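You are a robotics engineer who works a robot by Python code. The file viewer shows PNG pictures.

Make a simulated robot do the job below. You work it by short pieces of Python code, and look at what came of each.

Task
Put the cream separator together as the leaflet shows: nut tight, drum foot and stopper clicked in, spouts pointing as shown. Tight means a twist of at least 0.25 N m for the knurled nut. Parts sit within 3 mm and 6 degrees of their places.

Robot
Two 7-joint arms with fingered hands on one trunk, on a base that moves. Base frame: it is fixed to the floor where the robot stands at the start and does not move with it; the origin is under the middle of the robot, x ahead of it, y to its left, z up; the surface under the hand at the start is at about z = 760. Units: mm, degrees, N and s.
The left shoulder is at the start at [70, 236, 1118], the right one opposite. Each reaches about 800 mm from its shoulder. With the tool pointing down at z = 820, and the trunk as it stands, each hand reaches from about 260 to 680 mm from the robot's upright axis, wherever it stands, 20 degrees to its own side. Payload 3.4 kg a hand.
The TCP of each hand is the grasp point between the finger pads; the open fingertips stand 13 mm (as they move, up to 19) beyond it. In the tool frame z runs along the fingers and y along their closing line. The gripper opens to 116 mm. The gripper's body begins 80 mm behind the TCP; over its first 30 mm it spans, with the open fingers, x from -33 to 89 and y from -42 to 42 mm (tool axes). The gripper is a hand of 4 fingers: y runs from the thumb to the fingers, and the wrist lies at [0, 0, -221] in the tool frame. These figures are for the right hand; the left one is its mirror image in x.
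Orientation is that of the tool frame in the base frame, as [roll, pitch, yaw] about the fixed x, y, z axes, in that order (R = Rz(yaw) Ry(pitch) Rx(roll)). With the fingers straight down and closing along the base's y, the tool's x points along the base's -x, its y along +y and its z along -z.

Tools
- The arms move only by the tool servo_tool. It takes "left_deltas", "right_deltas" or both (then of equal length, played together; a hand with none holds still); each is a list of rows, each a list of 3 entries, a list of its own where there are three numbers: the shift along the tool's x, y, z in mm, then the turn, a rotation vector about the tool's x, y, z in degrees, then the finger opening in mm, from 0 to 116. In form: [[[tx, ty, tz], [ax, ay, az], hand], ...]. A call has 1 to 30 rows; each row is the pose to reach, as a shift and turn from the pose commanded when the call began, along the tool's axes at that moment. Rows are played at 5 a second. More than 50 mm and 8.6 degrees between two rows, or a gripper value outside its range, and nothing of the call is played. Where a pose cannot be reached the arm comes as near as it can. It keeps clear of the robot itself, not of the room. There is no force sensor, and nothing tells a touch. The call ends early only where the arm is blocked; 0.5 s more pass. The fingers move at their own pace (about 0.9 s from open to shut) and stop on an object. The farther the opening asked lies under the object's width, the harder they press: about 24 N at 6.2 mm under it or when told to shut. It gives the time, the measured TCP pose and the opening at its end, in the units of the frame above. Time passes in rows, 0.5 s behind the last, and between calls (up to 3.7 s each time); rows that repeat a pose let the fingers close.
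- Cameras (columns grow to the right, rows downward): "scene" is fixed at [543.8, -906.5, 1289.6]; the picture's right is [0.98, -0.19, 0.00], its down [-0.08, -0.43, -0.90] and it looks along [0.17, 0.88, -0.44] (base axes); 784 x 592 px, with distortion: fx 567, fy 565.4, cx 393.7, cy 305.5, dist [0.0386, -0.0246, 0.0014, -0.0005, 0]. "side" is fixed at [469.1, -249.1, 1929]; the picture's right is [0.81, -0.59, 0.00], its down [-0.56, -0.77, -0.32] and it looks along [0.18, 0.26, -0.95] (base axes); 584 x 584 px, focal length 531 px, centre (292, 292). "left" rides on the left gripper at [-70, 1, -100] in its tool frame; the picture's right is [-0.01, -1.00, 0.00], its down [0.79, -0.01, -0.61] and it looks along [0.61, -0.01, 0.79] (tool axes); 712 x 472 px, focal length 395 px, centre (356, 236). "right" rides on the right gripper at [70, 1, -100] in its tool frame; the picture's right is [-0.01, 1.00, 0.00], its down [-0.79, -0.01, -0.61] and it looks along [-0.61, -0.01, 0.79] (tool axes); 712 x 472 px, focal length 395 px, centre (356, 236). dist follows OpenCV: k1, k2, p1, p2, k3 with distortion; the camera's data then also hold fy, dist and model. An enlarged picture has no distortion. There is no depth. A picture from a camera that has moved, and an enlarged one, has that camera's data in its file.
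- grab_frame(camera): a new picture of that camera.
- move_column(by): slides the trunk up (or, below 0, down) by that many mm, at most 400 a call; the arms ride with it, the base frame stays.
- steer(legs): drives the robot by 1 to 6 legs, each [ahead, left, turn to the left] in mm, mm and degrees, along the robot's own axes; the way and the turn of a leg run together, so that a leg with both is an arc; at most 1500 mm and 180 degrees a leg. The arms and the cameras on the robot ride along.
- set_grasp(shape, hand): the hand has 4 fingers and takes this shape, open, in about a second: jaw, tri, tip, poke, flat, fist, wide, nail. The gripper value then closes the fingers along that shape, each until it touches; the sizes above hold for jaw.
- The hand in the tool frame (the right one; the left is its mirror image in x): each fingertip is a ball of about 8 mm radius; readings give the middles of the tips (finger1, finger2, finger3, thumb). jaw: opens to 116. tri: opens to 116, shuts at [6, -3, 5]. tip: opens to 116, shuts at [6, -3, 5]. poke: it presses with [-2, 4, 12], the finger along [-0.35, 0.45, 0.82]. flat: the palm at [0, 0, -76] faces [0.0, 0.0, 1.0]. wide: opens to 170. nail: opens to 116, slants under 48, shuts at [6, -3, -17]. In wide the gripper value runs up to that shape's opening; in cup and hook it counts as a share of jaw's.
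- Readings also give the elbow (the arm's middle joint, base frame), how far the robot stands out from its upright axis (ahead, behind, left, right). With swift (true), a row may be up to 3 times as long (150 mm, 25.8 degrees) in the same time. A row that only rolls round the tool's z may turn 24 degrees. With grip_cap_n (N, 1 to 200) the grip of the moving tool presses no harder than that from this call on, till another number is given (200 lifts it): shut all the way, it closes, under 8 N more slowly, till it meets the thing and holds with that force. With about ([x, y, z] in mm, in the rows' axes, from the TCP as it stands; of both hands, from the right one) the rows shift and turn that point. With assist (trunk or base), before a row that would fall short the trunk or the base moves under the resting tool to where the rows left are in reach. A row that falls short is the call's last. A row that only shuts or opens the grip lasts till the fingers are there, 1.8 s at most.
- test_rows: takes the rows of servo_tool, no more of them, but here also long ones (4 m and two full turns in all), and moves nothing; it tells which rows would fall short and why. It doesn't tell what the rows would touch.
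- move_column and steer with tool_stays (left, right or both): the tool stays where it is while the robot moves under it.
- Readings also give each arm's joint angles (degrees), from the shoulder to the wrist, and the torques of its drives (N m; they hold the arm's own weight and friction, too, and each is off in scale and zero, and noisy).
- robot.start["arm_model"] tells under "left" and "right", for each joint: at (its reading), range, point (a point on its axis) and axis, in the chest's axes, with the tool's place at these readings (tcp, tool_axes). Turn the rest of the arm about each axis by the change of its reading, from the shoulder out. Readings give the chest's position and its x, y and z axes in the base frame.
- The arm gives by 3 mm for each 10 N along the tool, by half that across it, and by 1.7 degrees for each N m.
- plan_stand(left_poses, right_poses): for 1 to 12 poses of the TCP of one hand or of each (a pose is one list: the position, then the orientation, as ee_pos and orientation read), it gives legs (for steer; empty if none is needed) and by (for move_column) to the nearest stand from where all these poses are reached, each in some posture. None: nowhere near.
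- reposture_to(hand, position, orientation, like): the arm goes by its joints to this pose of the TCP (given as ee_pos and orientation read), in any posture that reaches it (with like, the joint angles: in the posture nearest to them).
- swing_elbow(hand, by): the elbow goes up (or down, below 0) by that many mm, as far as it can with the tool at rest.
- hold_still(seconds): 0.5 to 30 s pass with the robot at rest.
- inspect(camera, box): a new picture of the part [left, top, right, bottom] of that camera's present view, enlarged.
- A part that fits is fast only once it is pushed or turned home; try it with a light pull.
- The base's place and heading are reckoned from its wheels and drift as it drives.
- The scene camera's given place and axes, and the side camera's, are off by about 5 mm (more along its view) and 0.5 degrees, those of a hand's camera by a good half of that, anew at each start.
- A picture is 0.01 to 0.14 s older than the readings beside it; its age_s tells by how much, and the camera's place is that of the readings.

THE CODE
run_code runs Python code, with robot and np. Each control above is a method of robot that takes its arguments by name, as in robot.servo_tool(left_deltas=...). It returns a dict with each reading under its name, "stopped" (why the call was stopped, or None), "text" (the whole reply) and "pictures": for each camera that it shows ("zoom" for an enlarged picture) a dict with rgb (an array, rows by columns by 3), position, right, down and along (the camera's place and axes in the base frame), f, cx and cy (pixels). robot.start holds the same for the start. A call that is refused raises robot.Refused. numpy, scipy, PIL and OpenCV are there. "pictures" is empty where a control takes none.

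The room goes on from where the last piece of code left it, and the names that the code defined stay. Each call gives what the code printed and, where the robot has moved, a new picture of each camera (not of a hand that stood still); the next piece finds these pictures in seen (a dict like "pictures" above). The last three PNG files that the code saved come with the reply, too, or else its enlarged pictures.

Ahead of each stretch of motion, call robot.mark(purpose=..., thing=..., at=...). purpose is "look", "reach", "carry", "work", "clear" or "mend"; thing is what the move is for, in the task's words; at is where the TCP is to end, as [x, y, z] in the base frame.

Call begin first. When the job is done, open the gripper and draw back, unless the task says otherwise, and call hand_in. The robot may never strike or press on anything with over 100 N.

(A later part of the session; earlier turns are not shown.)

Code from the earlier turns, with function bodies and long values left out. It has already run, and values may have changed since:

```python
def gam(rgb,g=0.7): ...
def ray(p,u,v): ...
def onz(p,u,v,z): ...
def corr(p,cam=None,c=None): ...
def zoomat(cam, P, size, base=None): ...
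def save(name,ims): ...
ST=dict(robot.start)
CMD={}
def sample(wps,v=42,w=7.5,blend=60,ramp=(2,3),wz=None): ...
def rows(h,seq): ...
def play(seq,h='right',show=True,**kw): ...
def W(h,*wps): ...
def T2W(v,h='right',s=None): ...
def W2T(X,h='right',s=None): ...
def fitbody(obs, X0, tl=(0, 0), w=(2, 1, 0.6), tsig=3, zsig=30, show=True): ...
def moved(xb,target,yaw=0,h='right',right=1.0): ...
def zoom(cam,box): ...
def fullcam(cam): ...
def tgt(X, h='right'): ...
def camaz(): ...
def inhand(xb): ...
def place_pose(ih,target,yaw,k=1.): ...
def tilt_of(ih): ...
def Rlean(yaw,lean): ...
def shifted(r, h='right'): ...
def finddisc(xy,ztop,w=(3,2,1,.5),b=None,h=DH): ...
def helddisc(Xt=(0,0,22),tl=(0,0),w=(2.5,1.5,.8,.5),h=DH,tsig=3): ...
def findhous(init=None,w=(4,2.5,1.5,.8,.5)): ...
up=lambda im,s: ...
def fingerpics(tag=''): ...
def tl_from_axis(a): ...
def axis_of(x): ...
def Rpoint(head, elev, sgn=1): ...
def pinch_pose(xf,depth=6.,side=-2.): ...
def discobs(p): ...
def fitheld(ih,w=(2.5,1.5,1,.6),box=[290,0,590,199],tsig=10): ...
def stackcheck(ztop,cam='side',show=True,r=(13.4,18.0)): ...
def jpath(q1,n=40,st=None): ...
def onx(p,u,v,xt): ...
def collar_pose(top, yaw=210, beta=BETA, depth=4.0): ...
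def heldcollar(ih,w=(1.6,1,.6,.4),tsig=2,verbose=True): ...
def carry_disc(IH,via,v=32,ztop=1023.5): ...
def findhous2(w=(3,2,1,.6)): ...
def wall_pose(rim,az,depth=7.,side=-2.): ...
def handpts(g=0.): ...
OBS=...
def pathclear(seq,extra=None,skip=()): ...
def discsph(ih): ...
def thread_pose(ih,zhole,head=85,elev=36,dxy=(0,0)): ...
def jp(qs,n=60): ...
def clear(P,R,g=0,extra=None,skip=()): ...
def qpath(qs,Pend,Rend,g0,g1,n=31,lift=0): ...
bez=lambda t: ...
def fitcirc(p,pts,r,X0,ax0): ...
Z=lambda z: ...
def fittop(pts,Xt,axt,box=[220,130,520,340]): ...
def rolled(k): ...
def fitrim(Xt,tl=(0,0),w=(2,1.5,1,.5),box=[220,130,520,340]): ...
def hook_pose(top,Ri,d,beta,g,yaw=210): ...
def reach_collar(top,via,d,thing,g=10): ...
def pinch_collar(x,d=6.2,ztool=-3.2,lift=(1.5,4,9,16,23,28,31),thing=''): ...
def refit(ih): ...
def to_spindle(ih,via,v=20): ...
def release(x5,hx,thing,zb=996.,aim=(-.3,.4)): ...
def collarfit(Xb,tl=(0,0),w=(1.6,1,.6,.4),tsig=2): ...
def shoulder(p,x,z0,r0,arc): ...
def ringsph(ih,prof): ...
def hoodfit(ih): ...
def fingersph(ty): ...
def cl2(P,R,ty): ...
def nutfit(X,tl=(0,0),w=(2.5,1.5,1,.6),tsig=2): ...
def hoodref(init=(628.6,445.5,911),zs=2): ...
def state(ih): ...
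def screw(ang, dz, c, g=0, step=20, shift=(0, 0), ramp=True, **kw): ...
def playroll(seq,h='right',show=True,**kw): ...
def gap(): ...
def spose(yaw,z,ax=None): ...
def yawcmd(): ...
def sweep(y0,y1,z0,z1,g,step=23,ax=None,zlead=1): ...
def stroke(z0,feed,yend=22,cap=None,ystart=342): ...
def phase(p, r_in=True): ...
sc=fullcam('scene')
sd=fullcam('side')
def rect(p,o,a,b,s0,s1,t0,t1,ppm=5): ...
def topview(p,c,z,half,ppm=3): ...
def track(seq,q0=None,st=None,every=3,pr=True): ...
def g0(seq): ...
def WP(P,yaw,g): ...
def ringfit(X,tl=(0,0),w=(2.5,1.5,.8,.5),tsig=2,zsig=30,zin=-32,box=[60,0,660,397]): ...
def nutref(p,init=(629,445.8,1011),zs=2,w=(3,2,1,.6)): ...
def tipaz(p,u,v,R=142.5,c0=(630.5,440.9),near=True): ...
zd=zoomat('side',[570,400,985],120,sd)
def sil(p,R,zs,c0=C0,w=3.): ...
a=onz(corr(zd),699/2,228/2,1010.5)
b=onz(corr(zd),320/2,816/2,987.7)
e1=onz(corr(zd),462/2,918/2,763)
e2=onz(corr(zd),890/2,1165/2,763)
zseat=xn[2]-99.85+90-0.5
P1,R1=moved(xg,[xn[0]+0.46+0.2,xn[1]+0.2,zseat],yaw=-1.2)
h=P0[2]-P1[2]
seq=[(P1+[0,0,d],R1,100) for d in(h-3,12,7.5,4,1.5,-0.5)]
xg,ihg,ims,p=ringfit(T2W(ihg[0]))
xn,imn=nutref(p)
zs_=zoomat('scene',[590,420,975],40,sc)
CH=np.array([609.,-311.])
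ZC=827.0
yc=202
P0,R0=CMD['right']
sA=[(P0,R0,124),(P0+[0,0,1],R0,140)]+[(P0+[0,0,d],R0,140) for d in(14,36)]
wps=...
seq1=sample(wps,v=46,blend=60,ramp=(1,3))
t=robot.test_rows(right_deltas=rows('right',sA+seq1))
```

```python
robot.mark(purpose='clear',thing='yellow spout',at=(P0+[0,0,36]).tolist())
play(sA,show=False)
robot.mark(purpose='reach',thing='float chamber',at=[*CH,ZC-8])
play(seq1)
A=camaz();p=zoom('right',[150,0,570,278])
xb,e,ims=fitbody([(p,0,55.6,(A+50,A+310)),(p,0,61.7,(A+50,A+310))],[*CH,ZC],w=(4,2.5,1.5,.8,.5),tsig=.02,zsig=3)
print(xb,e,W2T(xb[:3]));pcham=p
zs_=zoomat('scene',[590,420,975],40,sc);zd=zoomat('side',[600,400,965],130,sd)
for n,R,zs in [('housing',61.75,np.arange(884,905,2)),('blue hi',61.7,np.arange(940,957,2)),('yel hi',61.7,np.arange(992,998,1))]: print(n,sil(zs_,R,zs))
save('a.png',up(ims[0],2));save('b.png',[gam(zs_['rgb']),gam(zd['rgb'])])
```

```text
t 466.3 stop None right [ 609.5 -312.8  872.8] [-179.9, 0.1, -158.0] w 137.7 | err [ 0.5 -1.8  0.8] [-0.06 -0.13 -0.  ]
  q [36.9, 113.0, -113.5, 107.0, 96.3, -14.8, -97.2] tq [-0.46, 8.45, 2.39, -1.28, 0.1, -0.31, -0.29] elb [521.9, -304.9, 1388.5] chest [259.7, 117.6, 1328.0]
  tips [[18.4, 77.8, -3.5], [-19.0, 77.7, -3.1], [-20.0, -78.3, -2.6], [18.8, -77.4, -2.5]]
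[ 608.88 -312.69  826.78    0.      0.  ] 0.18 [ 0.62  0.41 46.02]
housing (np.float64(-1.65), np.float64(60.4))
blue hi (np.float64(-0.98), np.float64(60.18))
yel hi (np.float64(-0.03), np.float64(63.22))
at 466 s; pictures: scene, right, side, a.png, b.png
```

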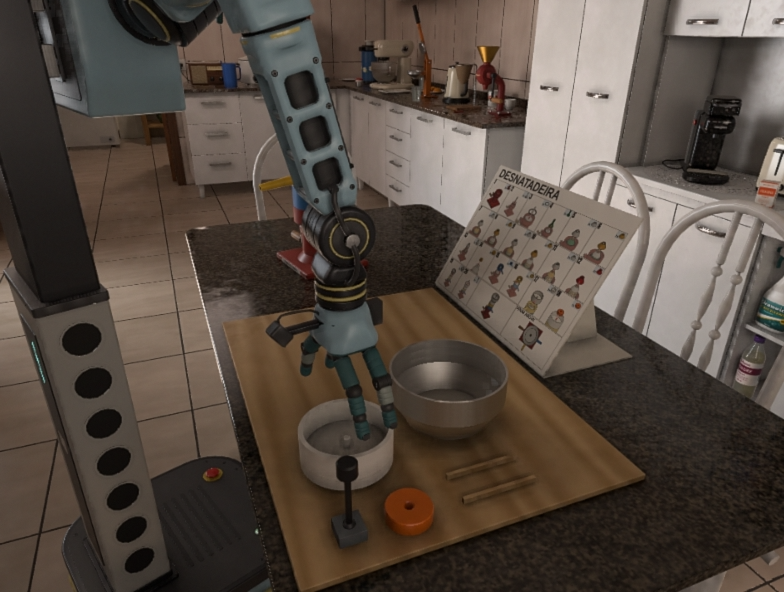

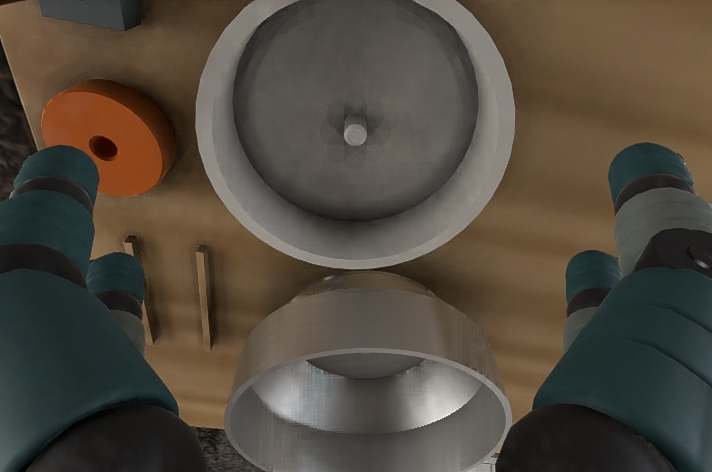

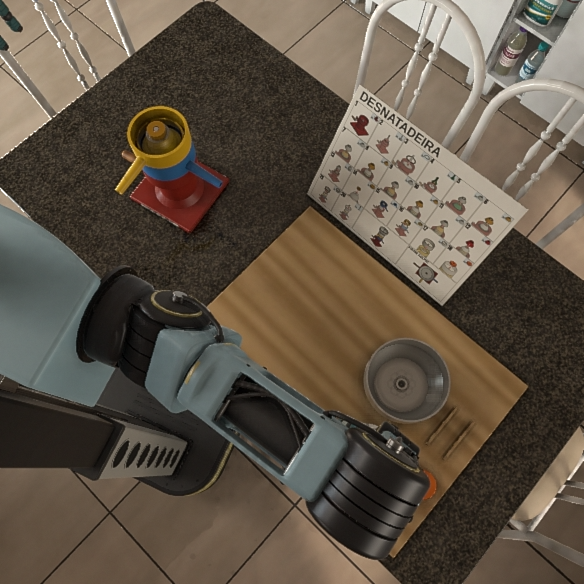

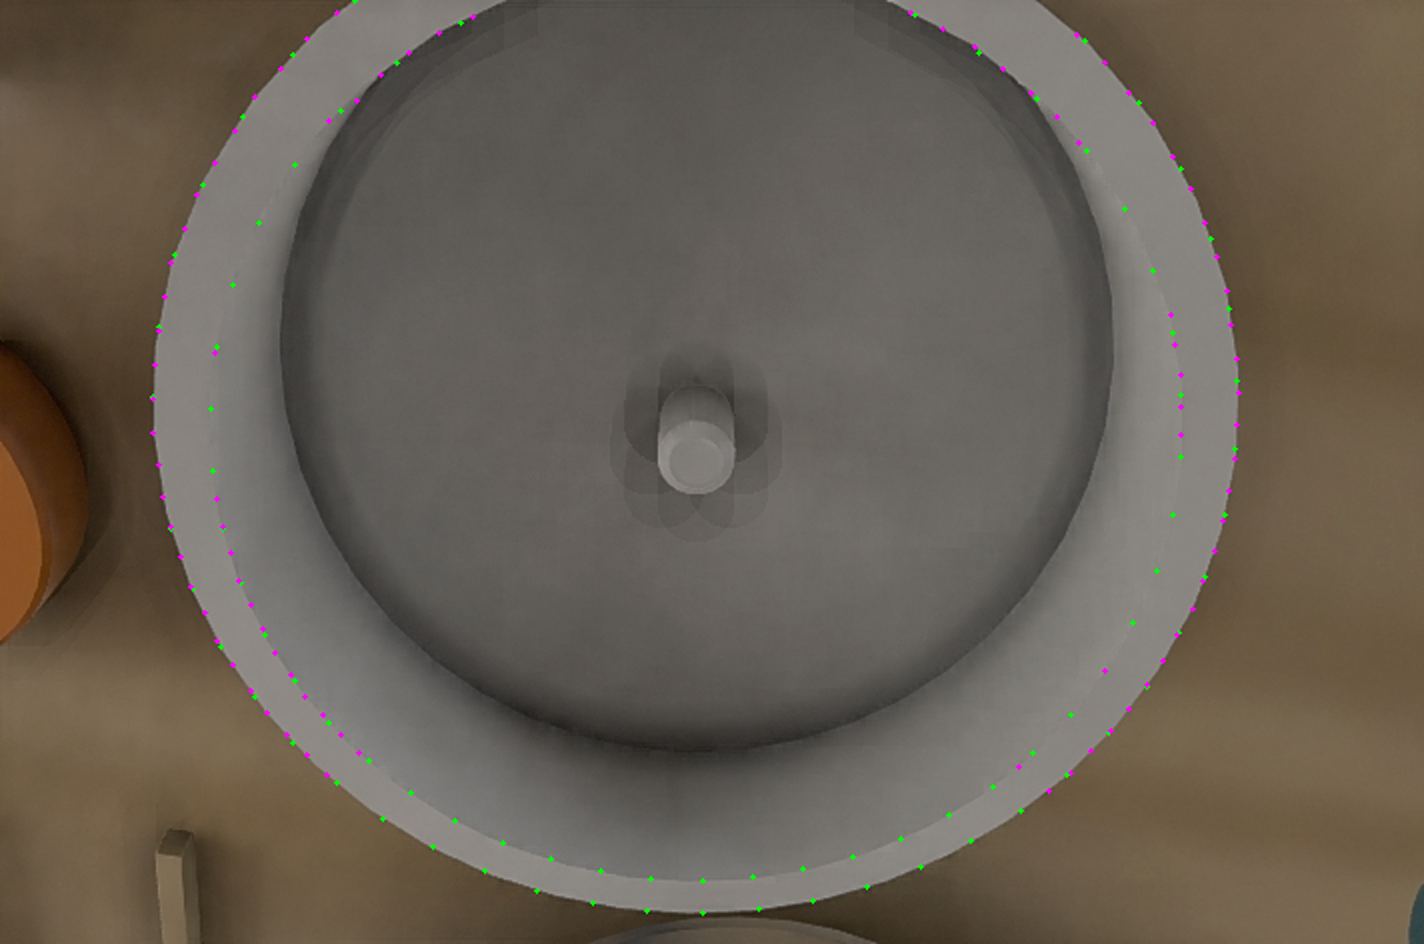

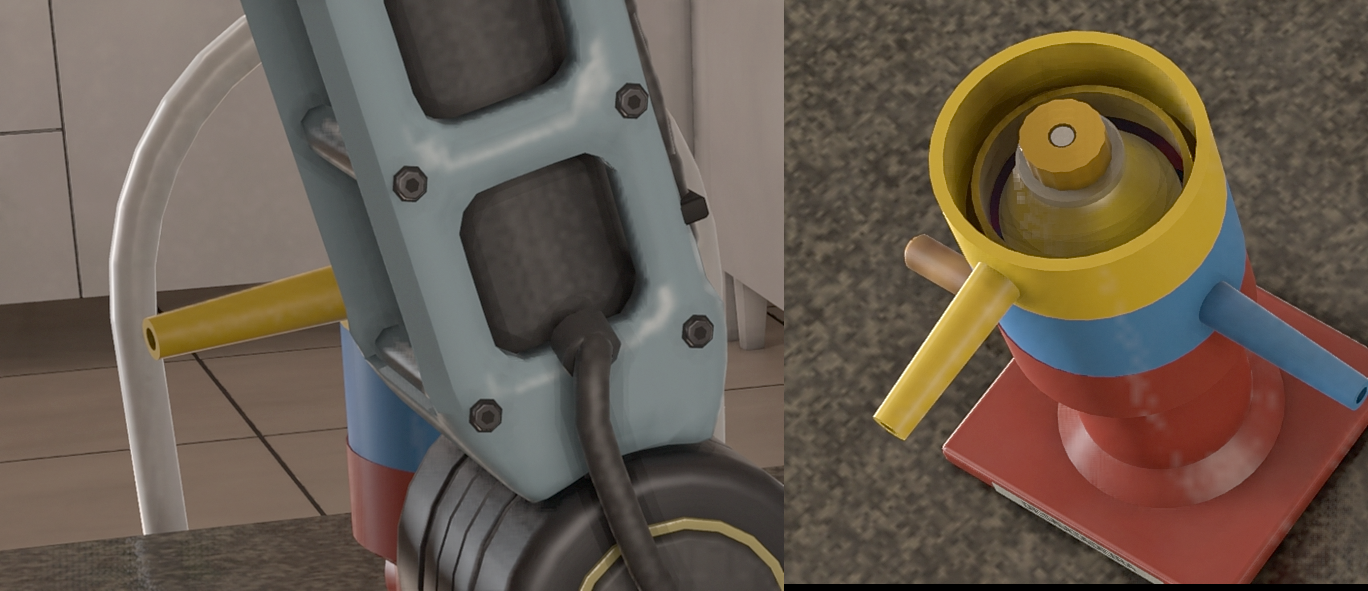

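```python
zd_yel=zd
xy_,e,im1=fitbody([(zd,0,55.6),(zd,0,61.7)],[630.5,440.9,1000.5],w=(3,2,1,.6),tsig=.02,zsig=.05);print('yellow (side)',xy_,e)
xn_,e,im2=fitbody([(zd,0,18.6),(zd,0,6.2)],[630.5,440.9,1010.6],w=(3,2,1,.6),tsig=.02,zsig=.05);print('nut (side)',xn_,e)
xf_,e,im3=fitbody([(pcham,0,55.6,(A+70,A+290))],[xb[0],xb[1],xb[2]-31],w=(4,2,1,.6),tsig=.02,zsig=10);print('floor',xf_,e,xf_[2]-xb[2])
pf=zoom('right',[20,60,230,200]);xf,e,im4=fitbody([(pf,0,6.84),(pf,0,27.5)],[671,-422,790],w=(5,3,2,1),tsig=.02,zsig=2);print('float',xf,e)
pb=zoom('right',[200,250,535,472]);xw,e,im5=fitbody([(pb,0,81.25,(A-100,A+100)),(pb,0,84.8,(A-100,A+100))],[766,-242,853.5],w=(4,2,1,.6),tsig=.02,zsig=2);print('bowl',xw,e)
pp=zoom('right',[320,100,392,150])
save('a.png',[im1[0],im3[0]]);save('b.png',[im4[0],im5[0]]);save('c.png',gam(pp['rgb']))
```

```text
yellow (side) [ 631.19  439.54 1000.5     0.     -0.  ] 0.11
nut (side) [ 630.32  439.94 1010.6     0.     -0.  ] 0.31
floor [ 608.74 -312.7   795.23    0.      0.  ] 0.19 -31.54351676442002
float [ 667.89 -422.3   791.09    0.      0.  ] 0.26
bowl [ 764.52 -243.29  855.52    0.      0.  ] 0.16
at 466 s; pictures: a.png, b.png, c.png
```

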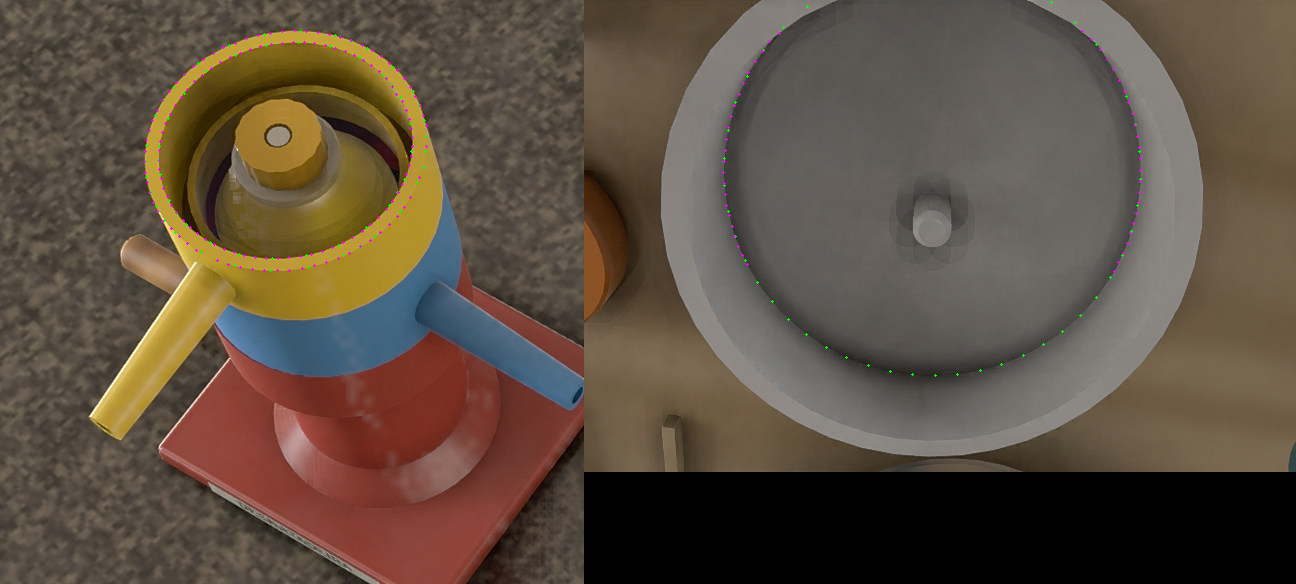

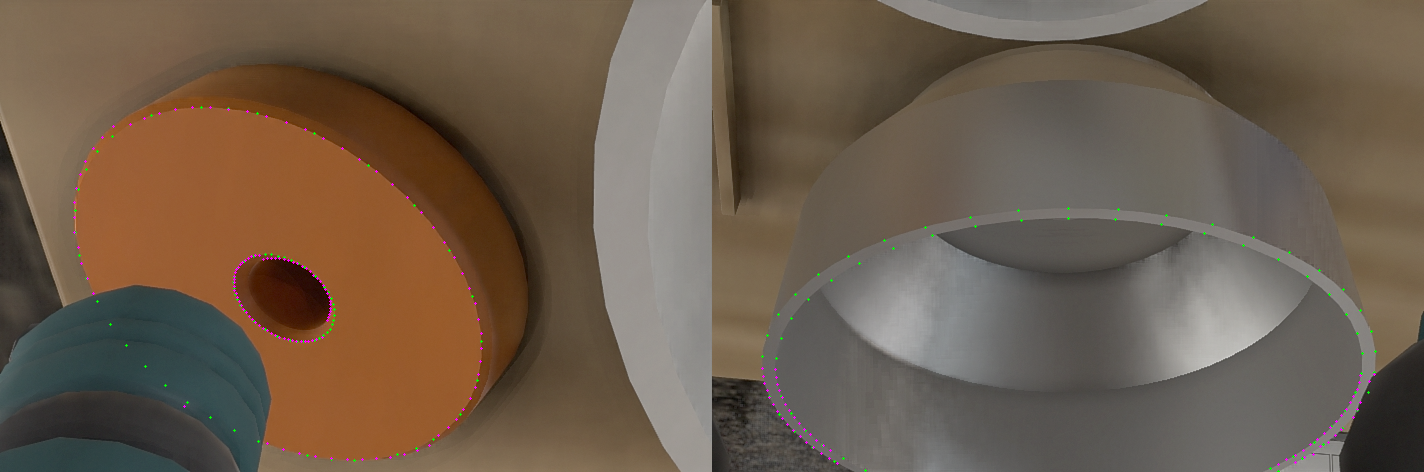

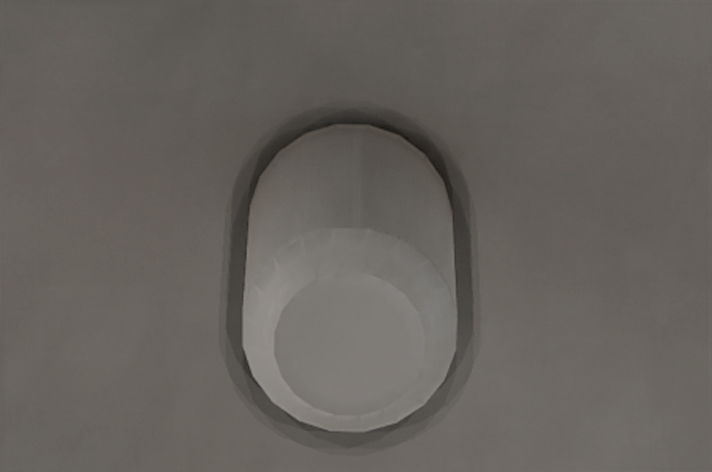

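```python
for (u,v) in [(350,345),(274,345),(426,345),(243,335),(458,335)]:
    o,d=ray(corr(pp),u,v);print(u,v,[np.round(W2T(o+d*(z-o[2])/d[2])-W2T(xb[:3]),2) for z in (xb[2]-13,xb[2]-16)])
P0,R0=CMD['right'];Pg=P0+R0@(W2T(xb[:3])+[0,-0.5,8.5])
seq=sample(W('right',(Pg,None,136)),v=22,ramp=(1,2))+[(Pg,R0,100)]*3
print(pathclear(seq))
play(seq,grip_cap_n=20)
xg,ihg,ims,p=ringfit(T2W(np.array([0.,1,-8.])))
zt=zoomat('scene',[602,-316,815],85,sc)
save('a.png',[ims[0],gam(zt['rgb'])])
```

```text
350 345 [array([ 1.69,  0.04, 13.  ]), array([ 0.4 ,  0.03, 16.  ])]
274 345 [array([ 1.71, -3.35, 13.  ]), array([ 0.42, -3.42, 16.01])]
426 345 [array([ 1.67,  3.43, 12.99]), array([ 0.38,  3.48, 15.99])]
243 335 [array([ 2.19, -4.72, 13.  ]), array([ 0.91, -4.82, 16.01])]
458 335 [array([ 2.13,  4.85, 12.99]), array([ 0.85,  4.93, 15.99])]
{'table': (31.5, 6), 'cham': (-10.2, 6), 'stop': (24.2, 1)}
t 468.7 stop None right [ 609.2 -312.5  819.8] [-179.8, 0.2, -157.9] w 112.2 | err [ 0.74 -1.19  2.32] [-0.11 -0.26  0.1 ]
  q [36.5, 100.8, -119.0, 97.3, 98.2, -7.8, -94.9] tq [-0.75, 7.84, 1.35, -1.09, 0.17, -0.23, -0.29] elb [553.2, -297.4, 1342.5] chest [257.6, 118.0, 1328.8]
  tips [[19.0, 67.0, 4.1], [-19.4, 65.9, 4.5], [-18.7, -66.5, 4.3], [18.2, -65.5, 4.6]]
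ring [ 609.1  -312.17  827.37    0.08   -0.07] 0.18 in tool [-0.06  0.31 -7.57] [  -0.19   -0.43 -100.  ]
at 469 s; pictures: scene, right, side, a.png
```

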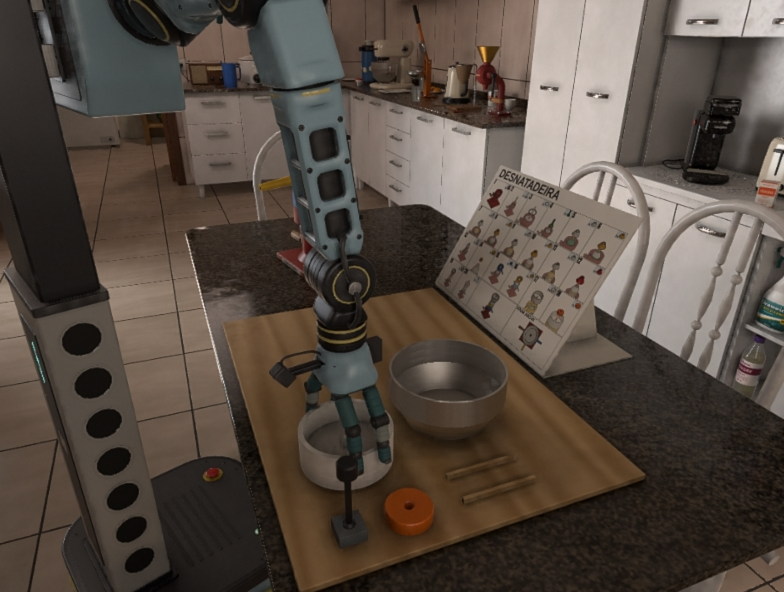

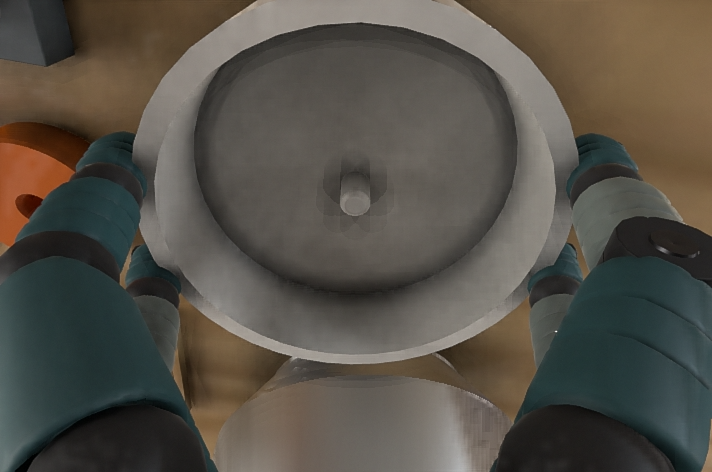

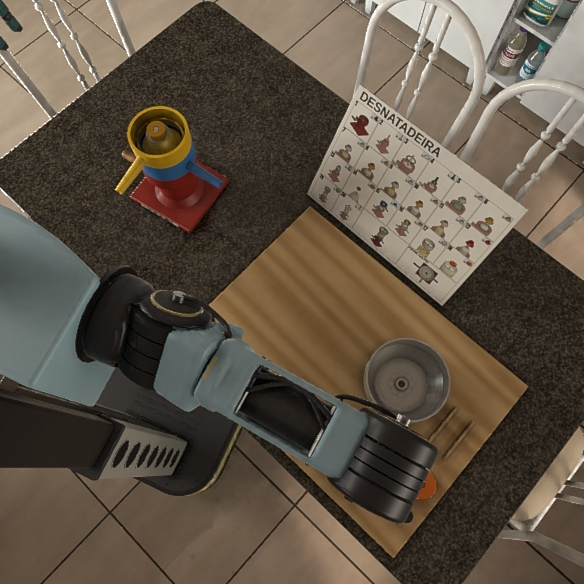

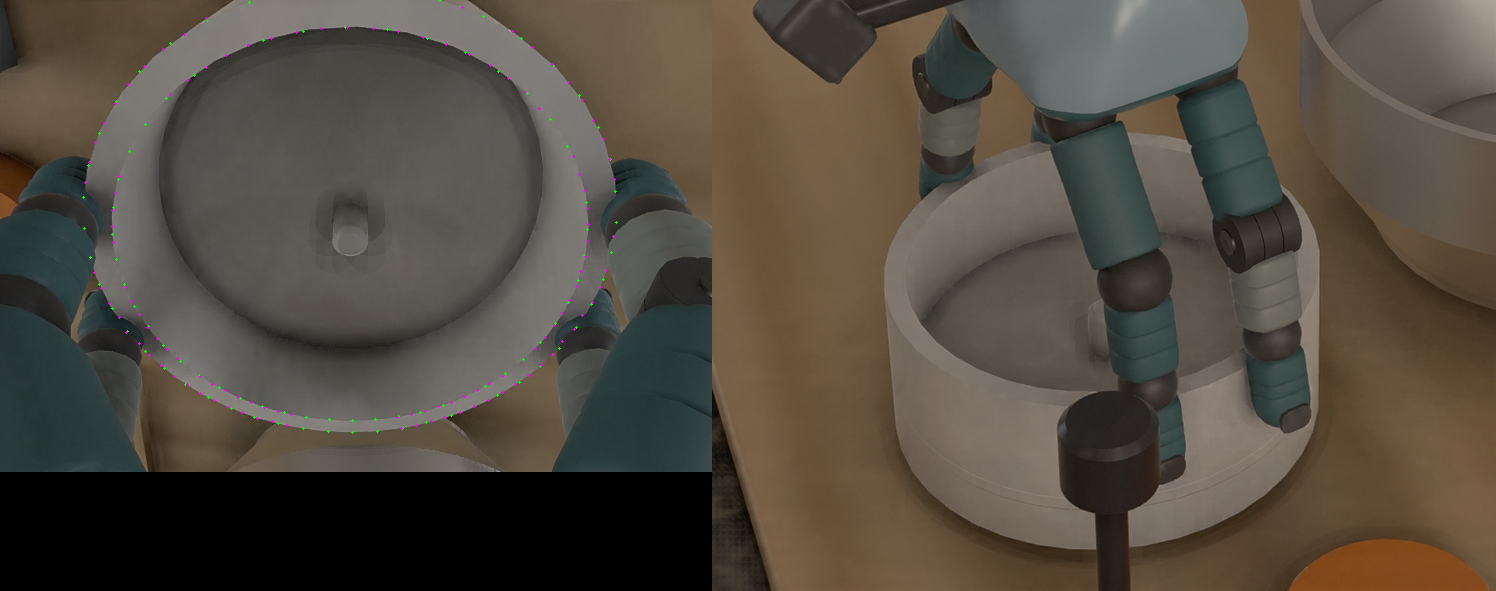

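```python
OBS.pop('cham',None);OBS['float']=(668,-422,30,792)
robot.mark(purpose='carry',thing='float chamber',at=[628.9,445.7,1043])
yp=yc;P0,R0=CMD['right']
HX2=np.array([629.0,445.4])
Pa,Ra=place_pose(ihg,[*HX2,1088],yp);Pb,Rb=place_pose(ihg,[*HX2,1064],yp)
s0=[(P0+[0,0,d],R0,100) for d in(1.5,4,9,18)]
wps=[s0[-1],WP([609,-305,915],yc,100),WP([690,-110,965],yc,100),WP([705,120,1030],yc,100),WP([670,320,1088],yc,100),(Pa+[0,0,3],Ra,100)]
seq=sample(wps,v=42,w=7.5,blend=70,ramp=(1,3))
ex=ringsph(ihg,[(0,61.7),(-50,61.7),(-56.5,55)])
seq2=[(Pa+[0,0,3]+(Pb-Pa-[0,0,3])*k,Ra,100) for k in(.25,.7,1)]
print(len(s0+seq+seq2),pathclear(seq,ex));q=track(seq,pr=False)
t=robot.test_rows(right_deltas=rows('right',(s0+seq)[:30]));print(t['text'][:100])
```

```text
30 {'table': (32.7, 0), 'hous': (31.5, 22), 'cone': (21.6, 20), 'spin': (24.8, 19), 'bowl': (14.4, 1), 'stop': (34.7, 0)}
worst margin (np.float64(11.4), 4, 8) max err 0.0
every row is in reach
right fingertips at the last pose, as now bent (base frame): [[586.0, 500.0, 1
at 469 s; pictures: scene, side
```

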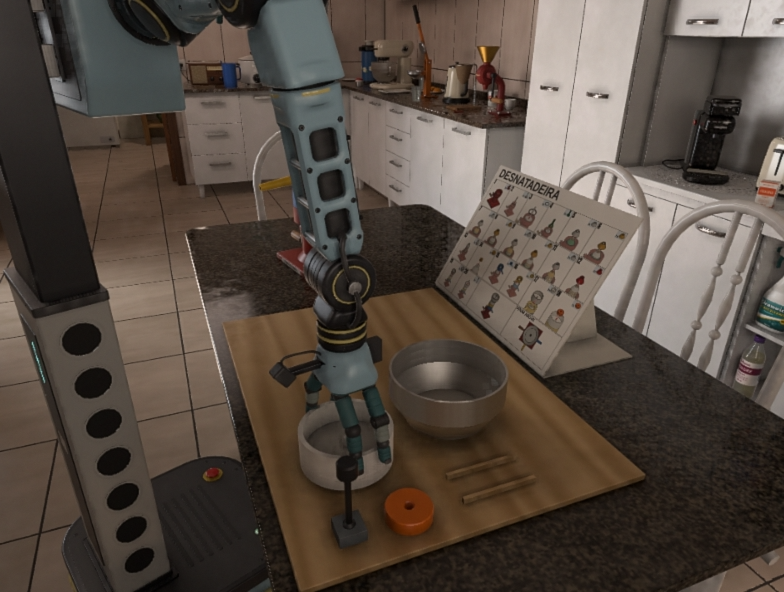

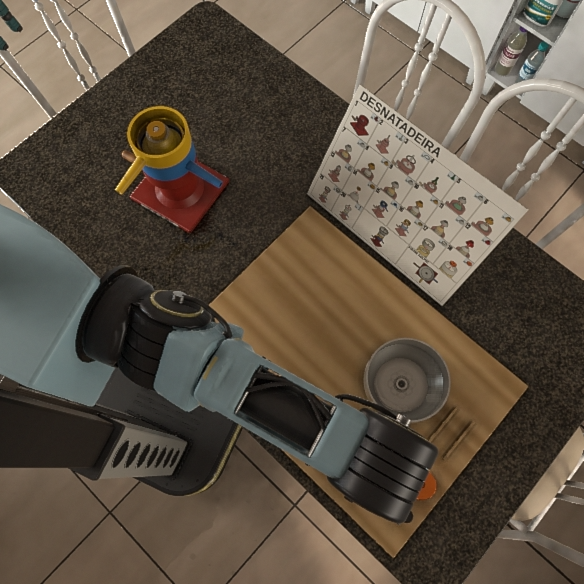

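```python
wps=[s0[-1],WP([607,-311,940],yc,100),WP([690,-100,975],yc,100),WP([708,120,1030],yc,100),WP([670,320,1088],yc,100),(Pa+[0,0,3],Ra,100)]
seq=sample(wps,v=43.5,w=7.5,blend=60,ramp=(1,3))
pc=pathclear(seq,ex);print(len(s0+seq+seq2),pc);q=track(seq,pr=False)
if pc['bowl'][0]>19:
    play(s0+seq+seq2)
    xg,ihg,ims,p=ringfit(T2W(ihg[0]))
    zs_=zoomat('scene',[620,430,1010],40,sc);zd=zoomat('side',[615,425,1015],100,sd)
    for n,R,zs in [('housing',61.75,np.arange(884,905,2)),('blue hi',61.7,np.arange(940,957,2)),('yel hi',61.7,np.arange(992,998,1)),('ch lo',61.7,np.arange(1016,1030,2)),('ch hi',61.7,np.arange(1045,1060,2))]: print(n,sil(zs_,R,zs))
    save('a.png',[ims[0]]);save('b.png',up(gam(zs_['rgb']),2));save('c.png',up(gam(zd['rgb']),2))
```

```text
30 {'table': (33.5, 0), 'hous': (31.5, 22), 'cone': (21.6, 20), 'spin': (25.1, 19), 'bowl': (23.4, 1), 'stop': (33.2, 0), 'float': (39.7, 0)}
worst margin (np.float64(11.0), 4, 8) max err 0.0
t 475.4 stop None right [ 629.3  445.8 1055.1] [-179.7, 0.1, -158.0] w 110.5 | err [ 0.21  0.74 -1.33] [-0.05 -0.01 -0.  ]
  q [73.0, -7.9, -74.7, 59.9, 66.2, -96.2, -17.1] tq [13.49, -2.16, 6.17, 2.57, 0.02, -0.17, -0.3] elb [625.1, 136.6, 1260.7] chest [260.3, 123.0, 1328.7]
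  tips [[19.7, 66.0, 4.1], [-19.4, 65.9, 4.5], [-18.7, -66.5, 4.3], [18.7, -63.5, 4.1]]
ring [ 629.76  446.51 1061.01   -0.41    0.69] 0.2 in tool [-0.7   0.46 -5.91] [ -1.56  -0.31 -99.99]
housing (np.float64(-0.68), np.float64(61.38))
blue hi (np.float64(0.67), np.float64(61.78))
yel hi (np.float64(0.57), np.float64(61.78))
ch lo (np.float64(-0.05), np.float64(61.8))
ch hi (np.float64(0.32), np.float64(61.82))
at 475 s; pictures: scene, right, side, a.png, b.png, c.png
```

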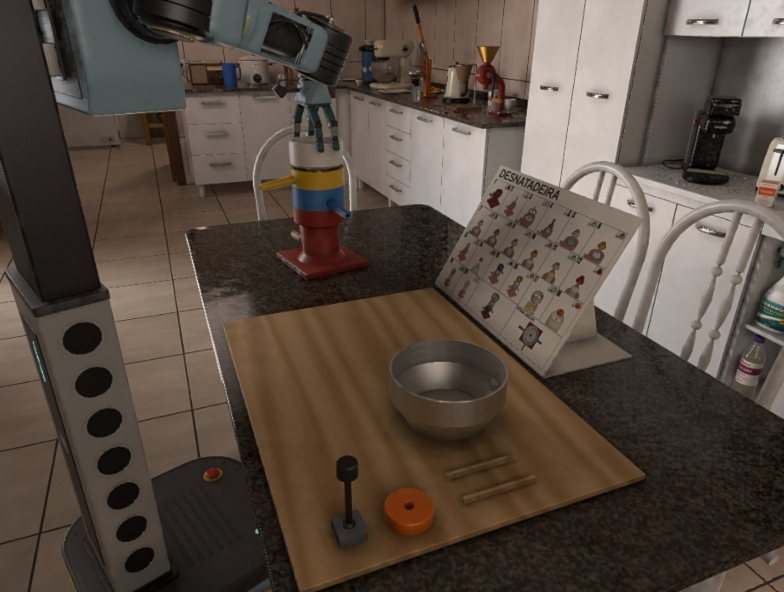

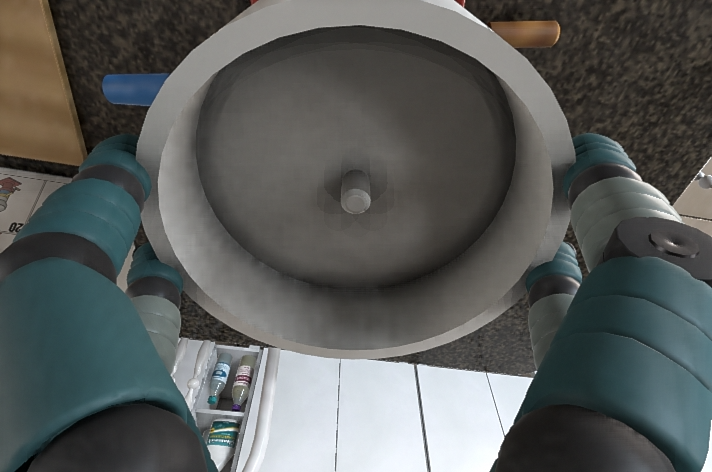

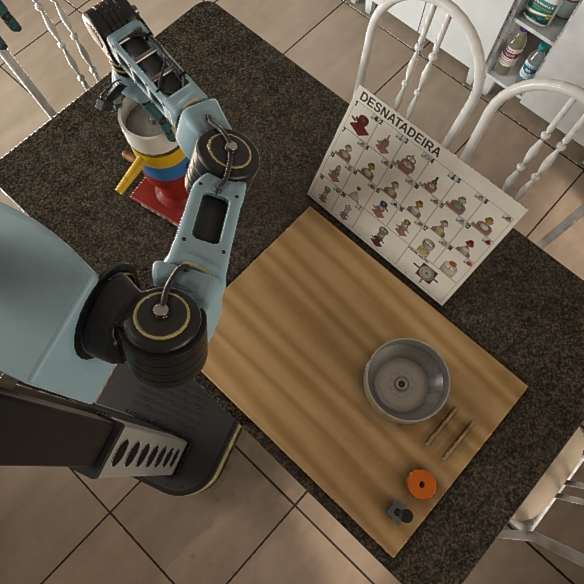

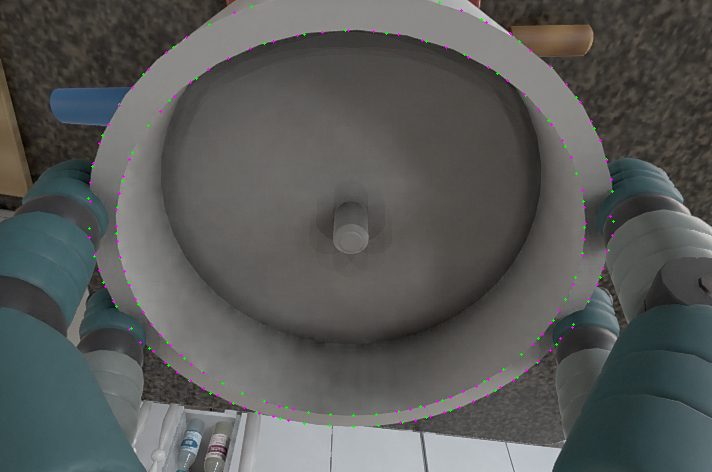

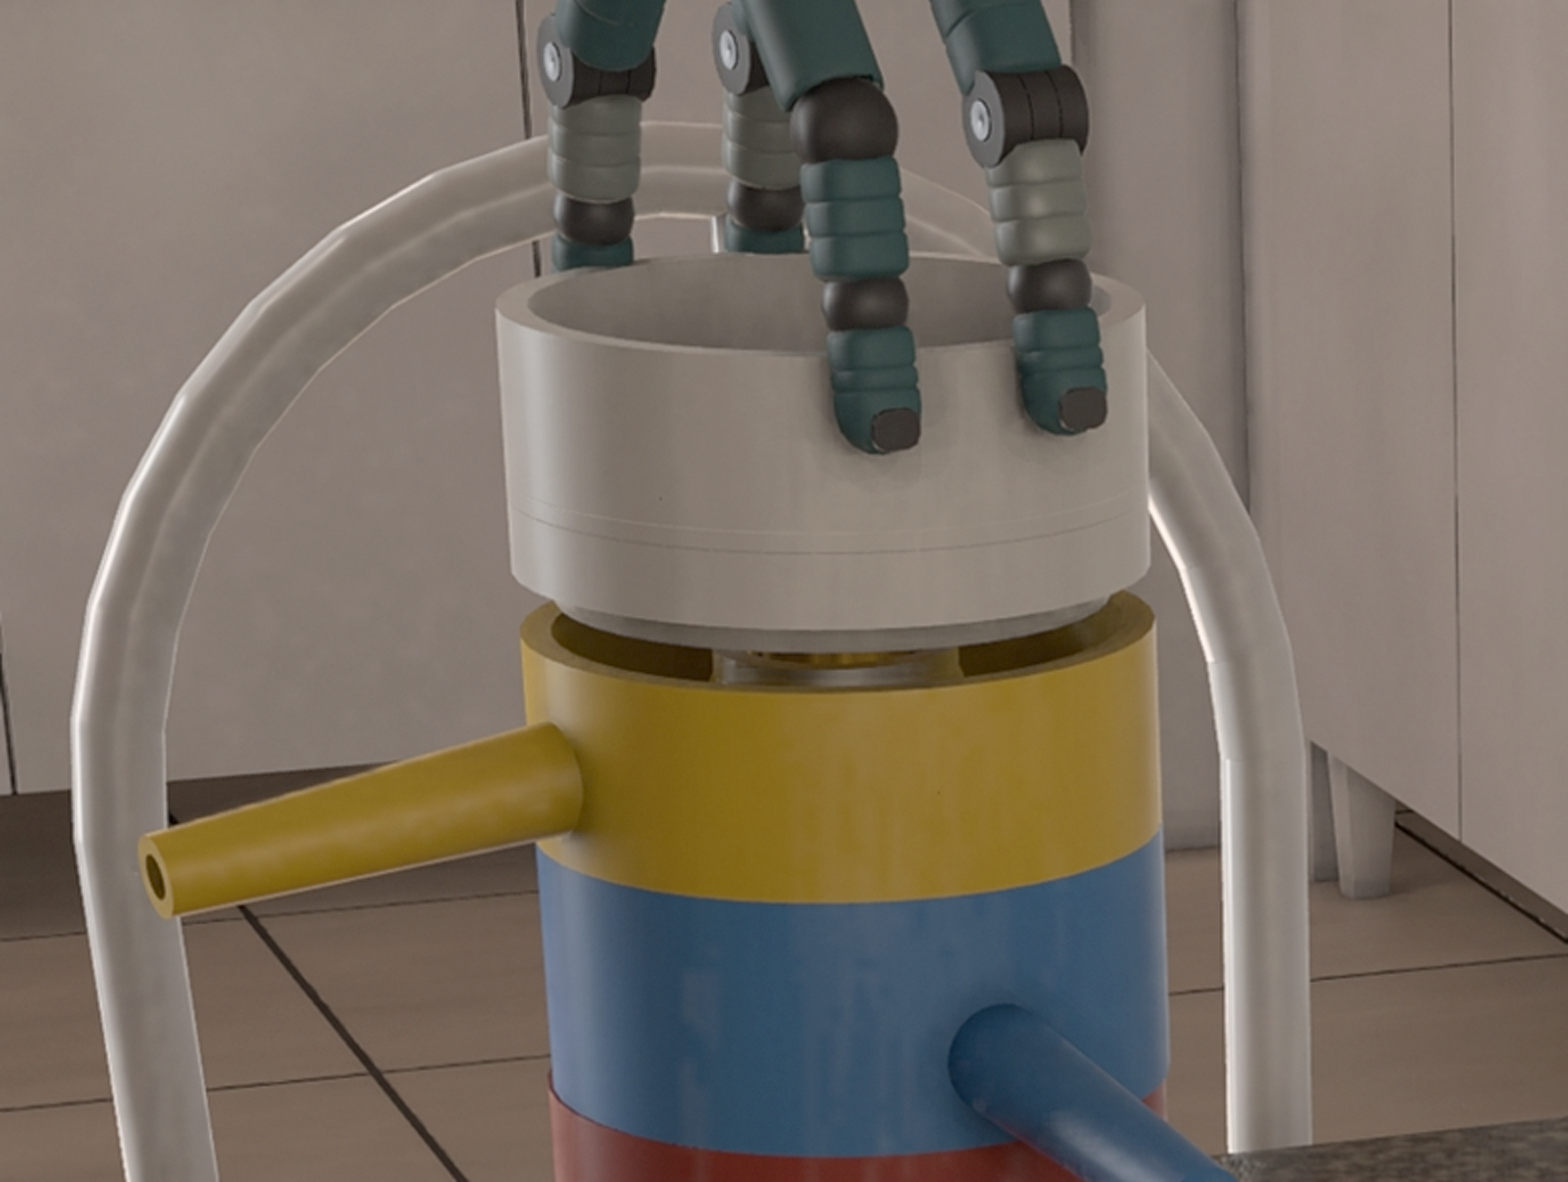

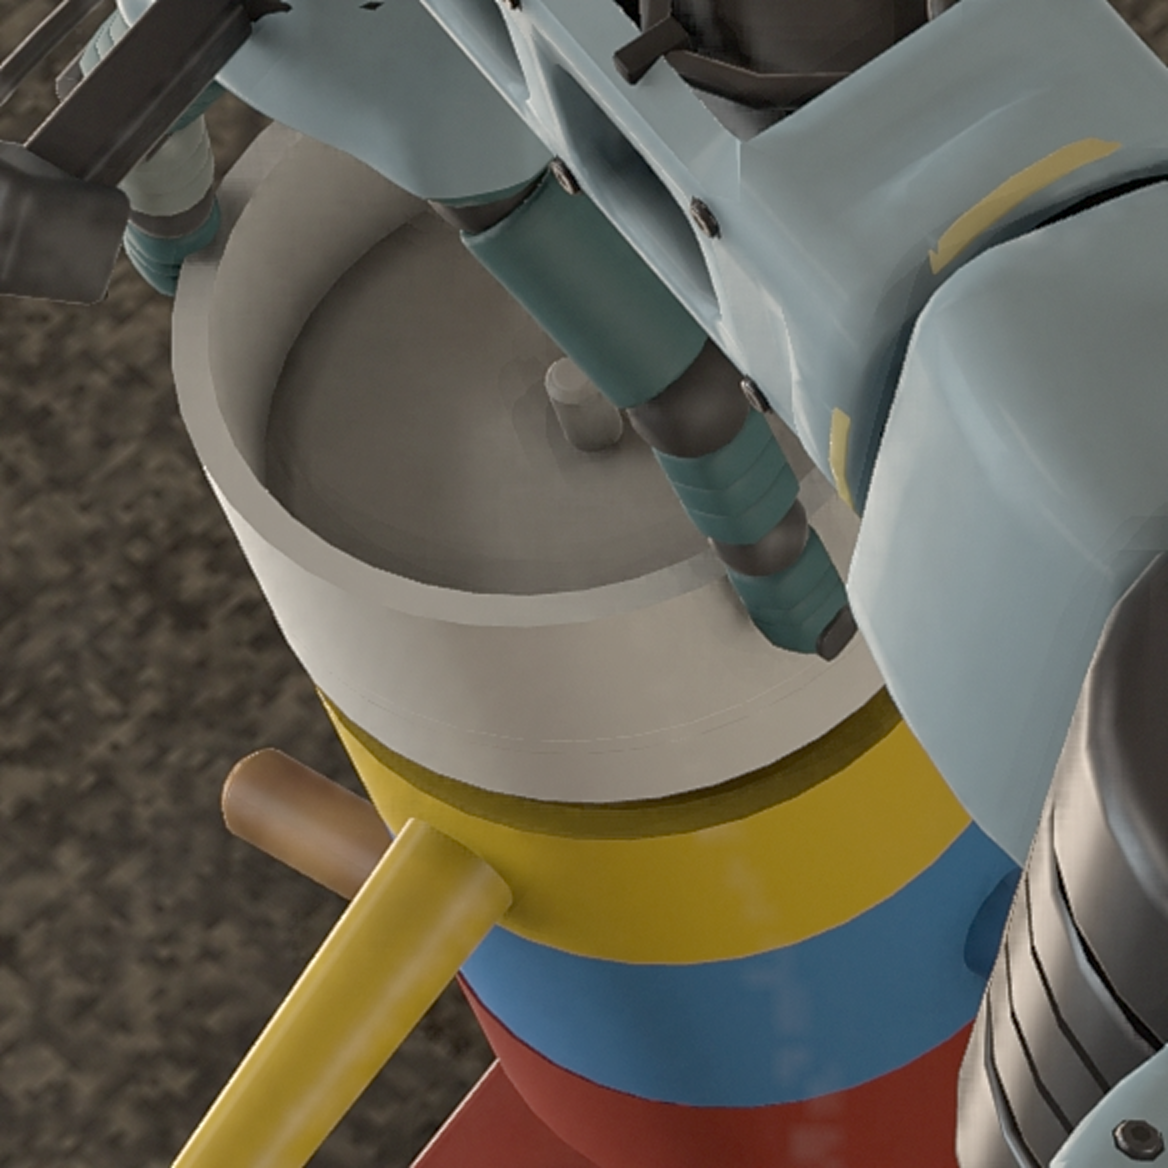

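```python
xc,e,im1=fitbody([(zd,0,55.6,(130,285)),(zd,0,61.7,(130,285)),(zd,-50,61.7,(200,290)),(zs_,0,61.7,(170,265)),(zs_,-50,61.7,(190,350))],[630.7,440.5,1061.5],tl=(-.4,.7),w=(2,1.5,1,.6),tsig=.3,zsig=10);print('chamber',xc,e)
xy2,e,im2=fitbody([(zd,0,61.7,(215,300)),(zd,-40,61.7,(215,300)),(zs_,0,61.7,(190,350)),(zs_,-40,61.7,(215,350))],[631.1,439.6,1000.5],w=(2,1.5,1,.6),tsig=.02,zsig=10);print('yellow',xy2,e)
print('lip centre - yellow',xc[:3]-56.5*axis_of(xc)-xy2[:3],'top - yellow',xc[:3]-xy2[:3])
save('a.png',im1);save('b.png',im2)
```

```text
chamber [ 630.91  439.03 1062.98   -0.41    0.57] 0.19
yellow [ 630.97  438.82 1001.72    0.      0.  ] 0.16
lip centre - yellow [-0.62 -0.19  4.76] top - yellow [-0.05  0.21 61.26]
at 475 s; pictures: a.png, b.png
```

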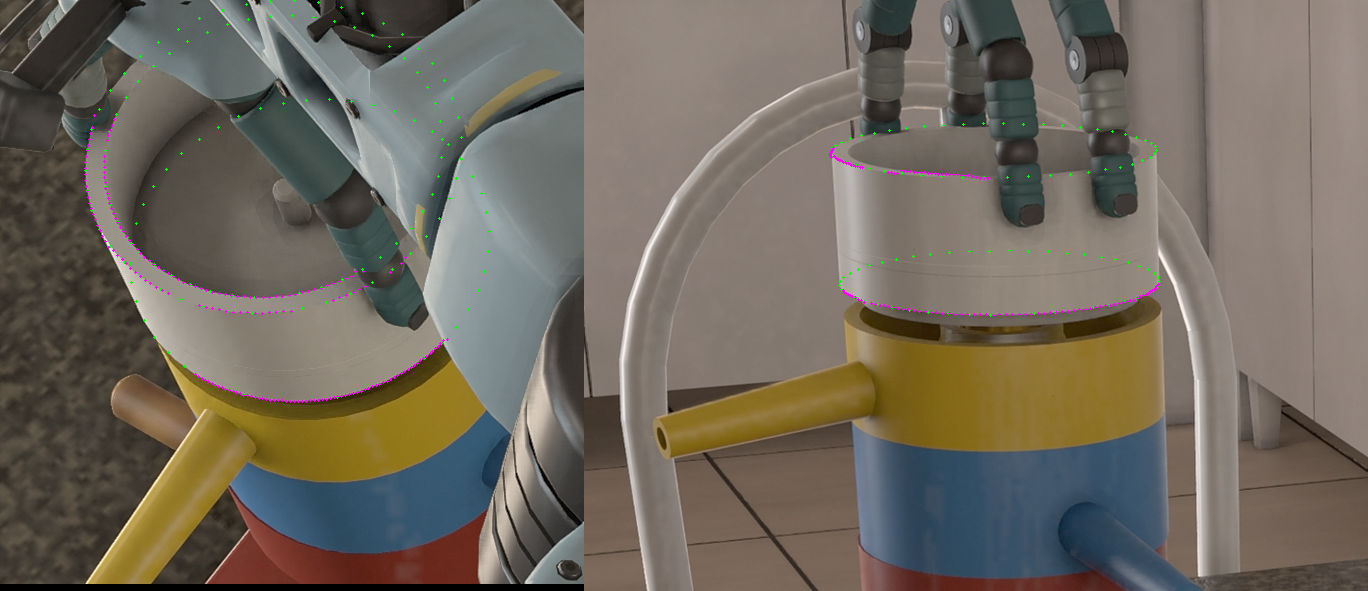

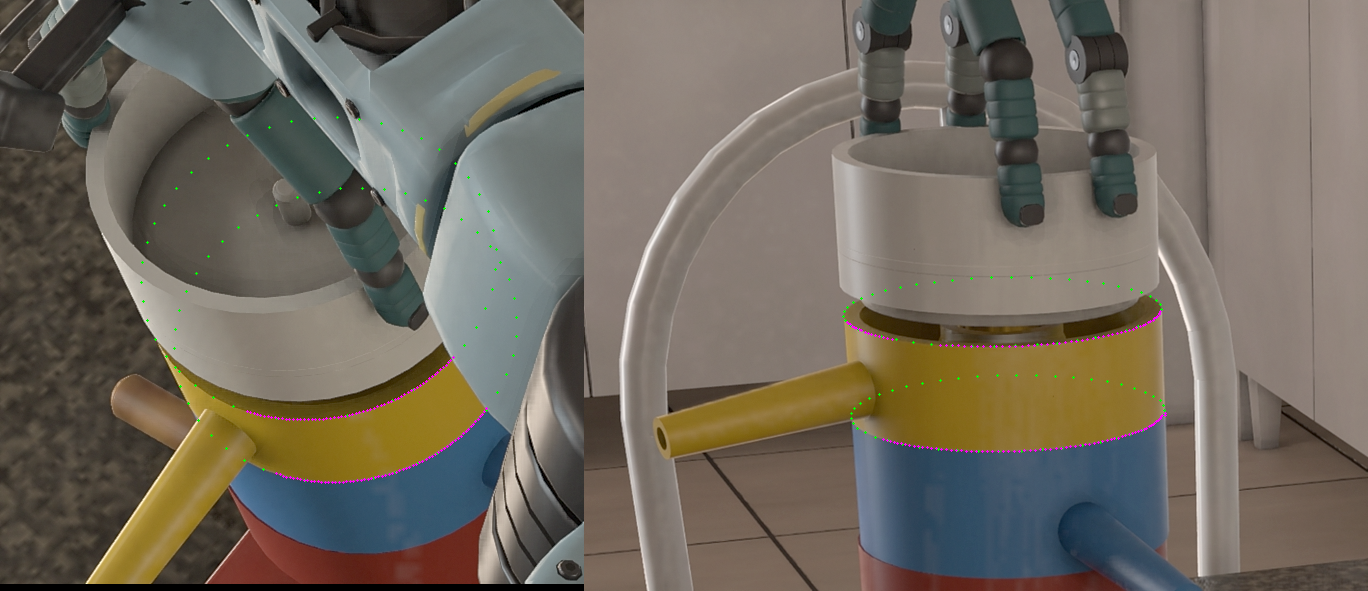

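```python
P1,R1=moved(xg,xg[:3]+[-0.3,0.1,-11.26]);P0,R0=CMD['right'];h=P0[2]-P1[2];print(h)
seq=[(P1+[0,0,d],R1,100) for d in(h-2,6,3.5,1.3,-0.7)]
play(seq)
xg,ihg,ims,p=ringfit(T2W(ihg[0]))
zs_=zoomat('scene',[620,430,1010],40,sc);zd=zoomat('side',[615,425,1015],100,sd)
for n,R,zs in [('blue hi',61.7,np.arange(940,957,2)),('yel hi',61.7,np.arange(992,998,1)),('ch lo',61.7,np.arange(1005,1020,2)),('ch hi',61.7,np.arange(1035,1048,2))]: print(n,sil(zs_,R,zs))
save('b.png',[gam(zs_['rgb']),gam(zd['rgb'])])
```

```text
11.277995863489423
t 477.1 stop None right [ 628.7  444.7 1044.9] [-179.8, 0.9, -157.9] w 110.5 | err [-0.14 -0.49  0.45] [-0.07 -0.02  0.1 ]
  q [71.9, -7.6, -75.6, 60.4, 65.0, -94.9, -16.7] tq [13.73, -2.94, 6.09, 2.67, -0.02, -0.15, -0.26] elb [627.7, 135.2, 1251.0] chest [260.4, 123.0, 1328.7]
  tips [[19.7, 66.0, 4.1], [-19.4, 65.9, 4.5], [-18.7, -66.5, 4.3], [18.7, -63.5, 4.1]]
ring [ 629.08  445.41 1050.81    0.      0.  ] 0.19 in tool [-0.71  0.5  -5.9 ] [ -1.57  -0.36 -99.99]
blue hi (np.float64(0.65), np.float64(61.8))
yel hi (np.float64(0.55), np.float64(61.75))
ch lo (np.float64(0.42), np.float64(61.82))
ch hi (np.float64(0.42), np.float64(61.82))
at 477 s; pictures: scene, right, side, b.png
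```

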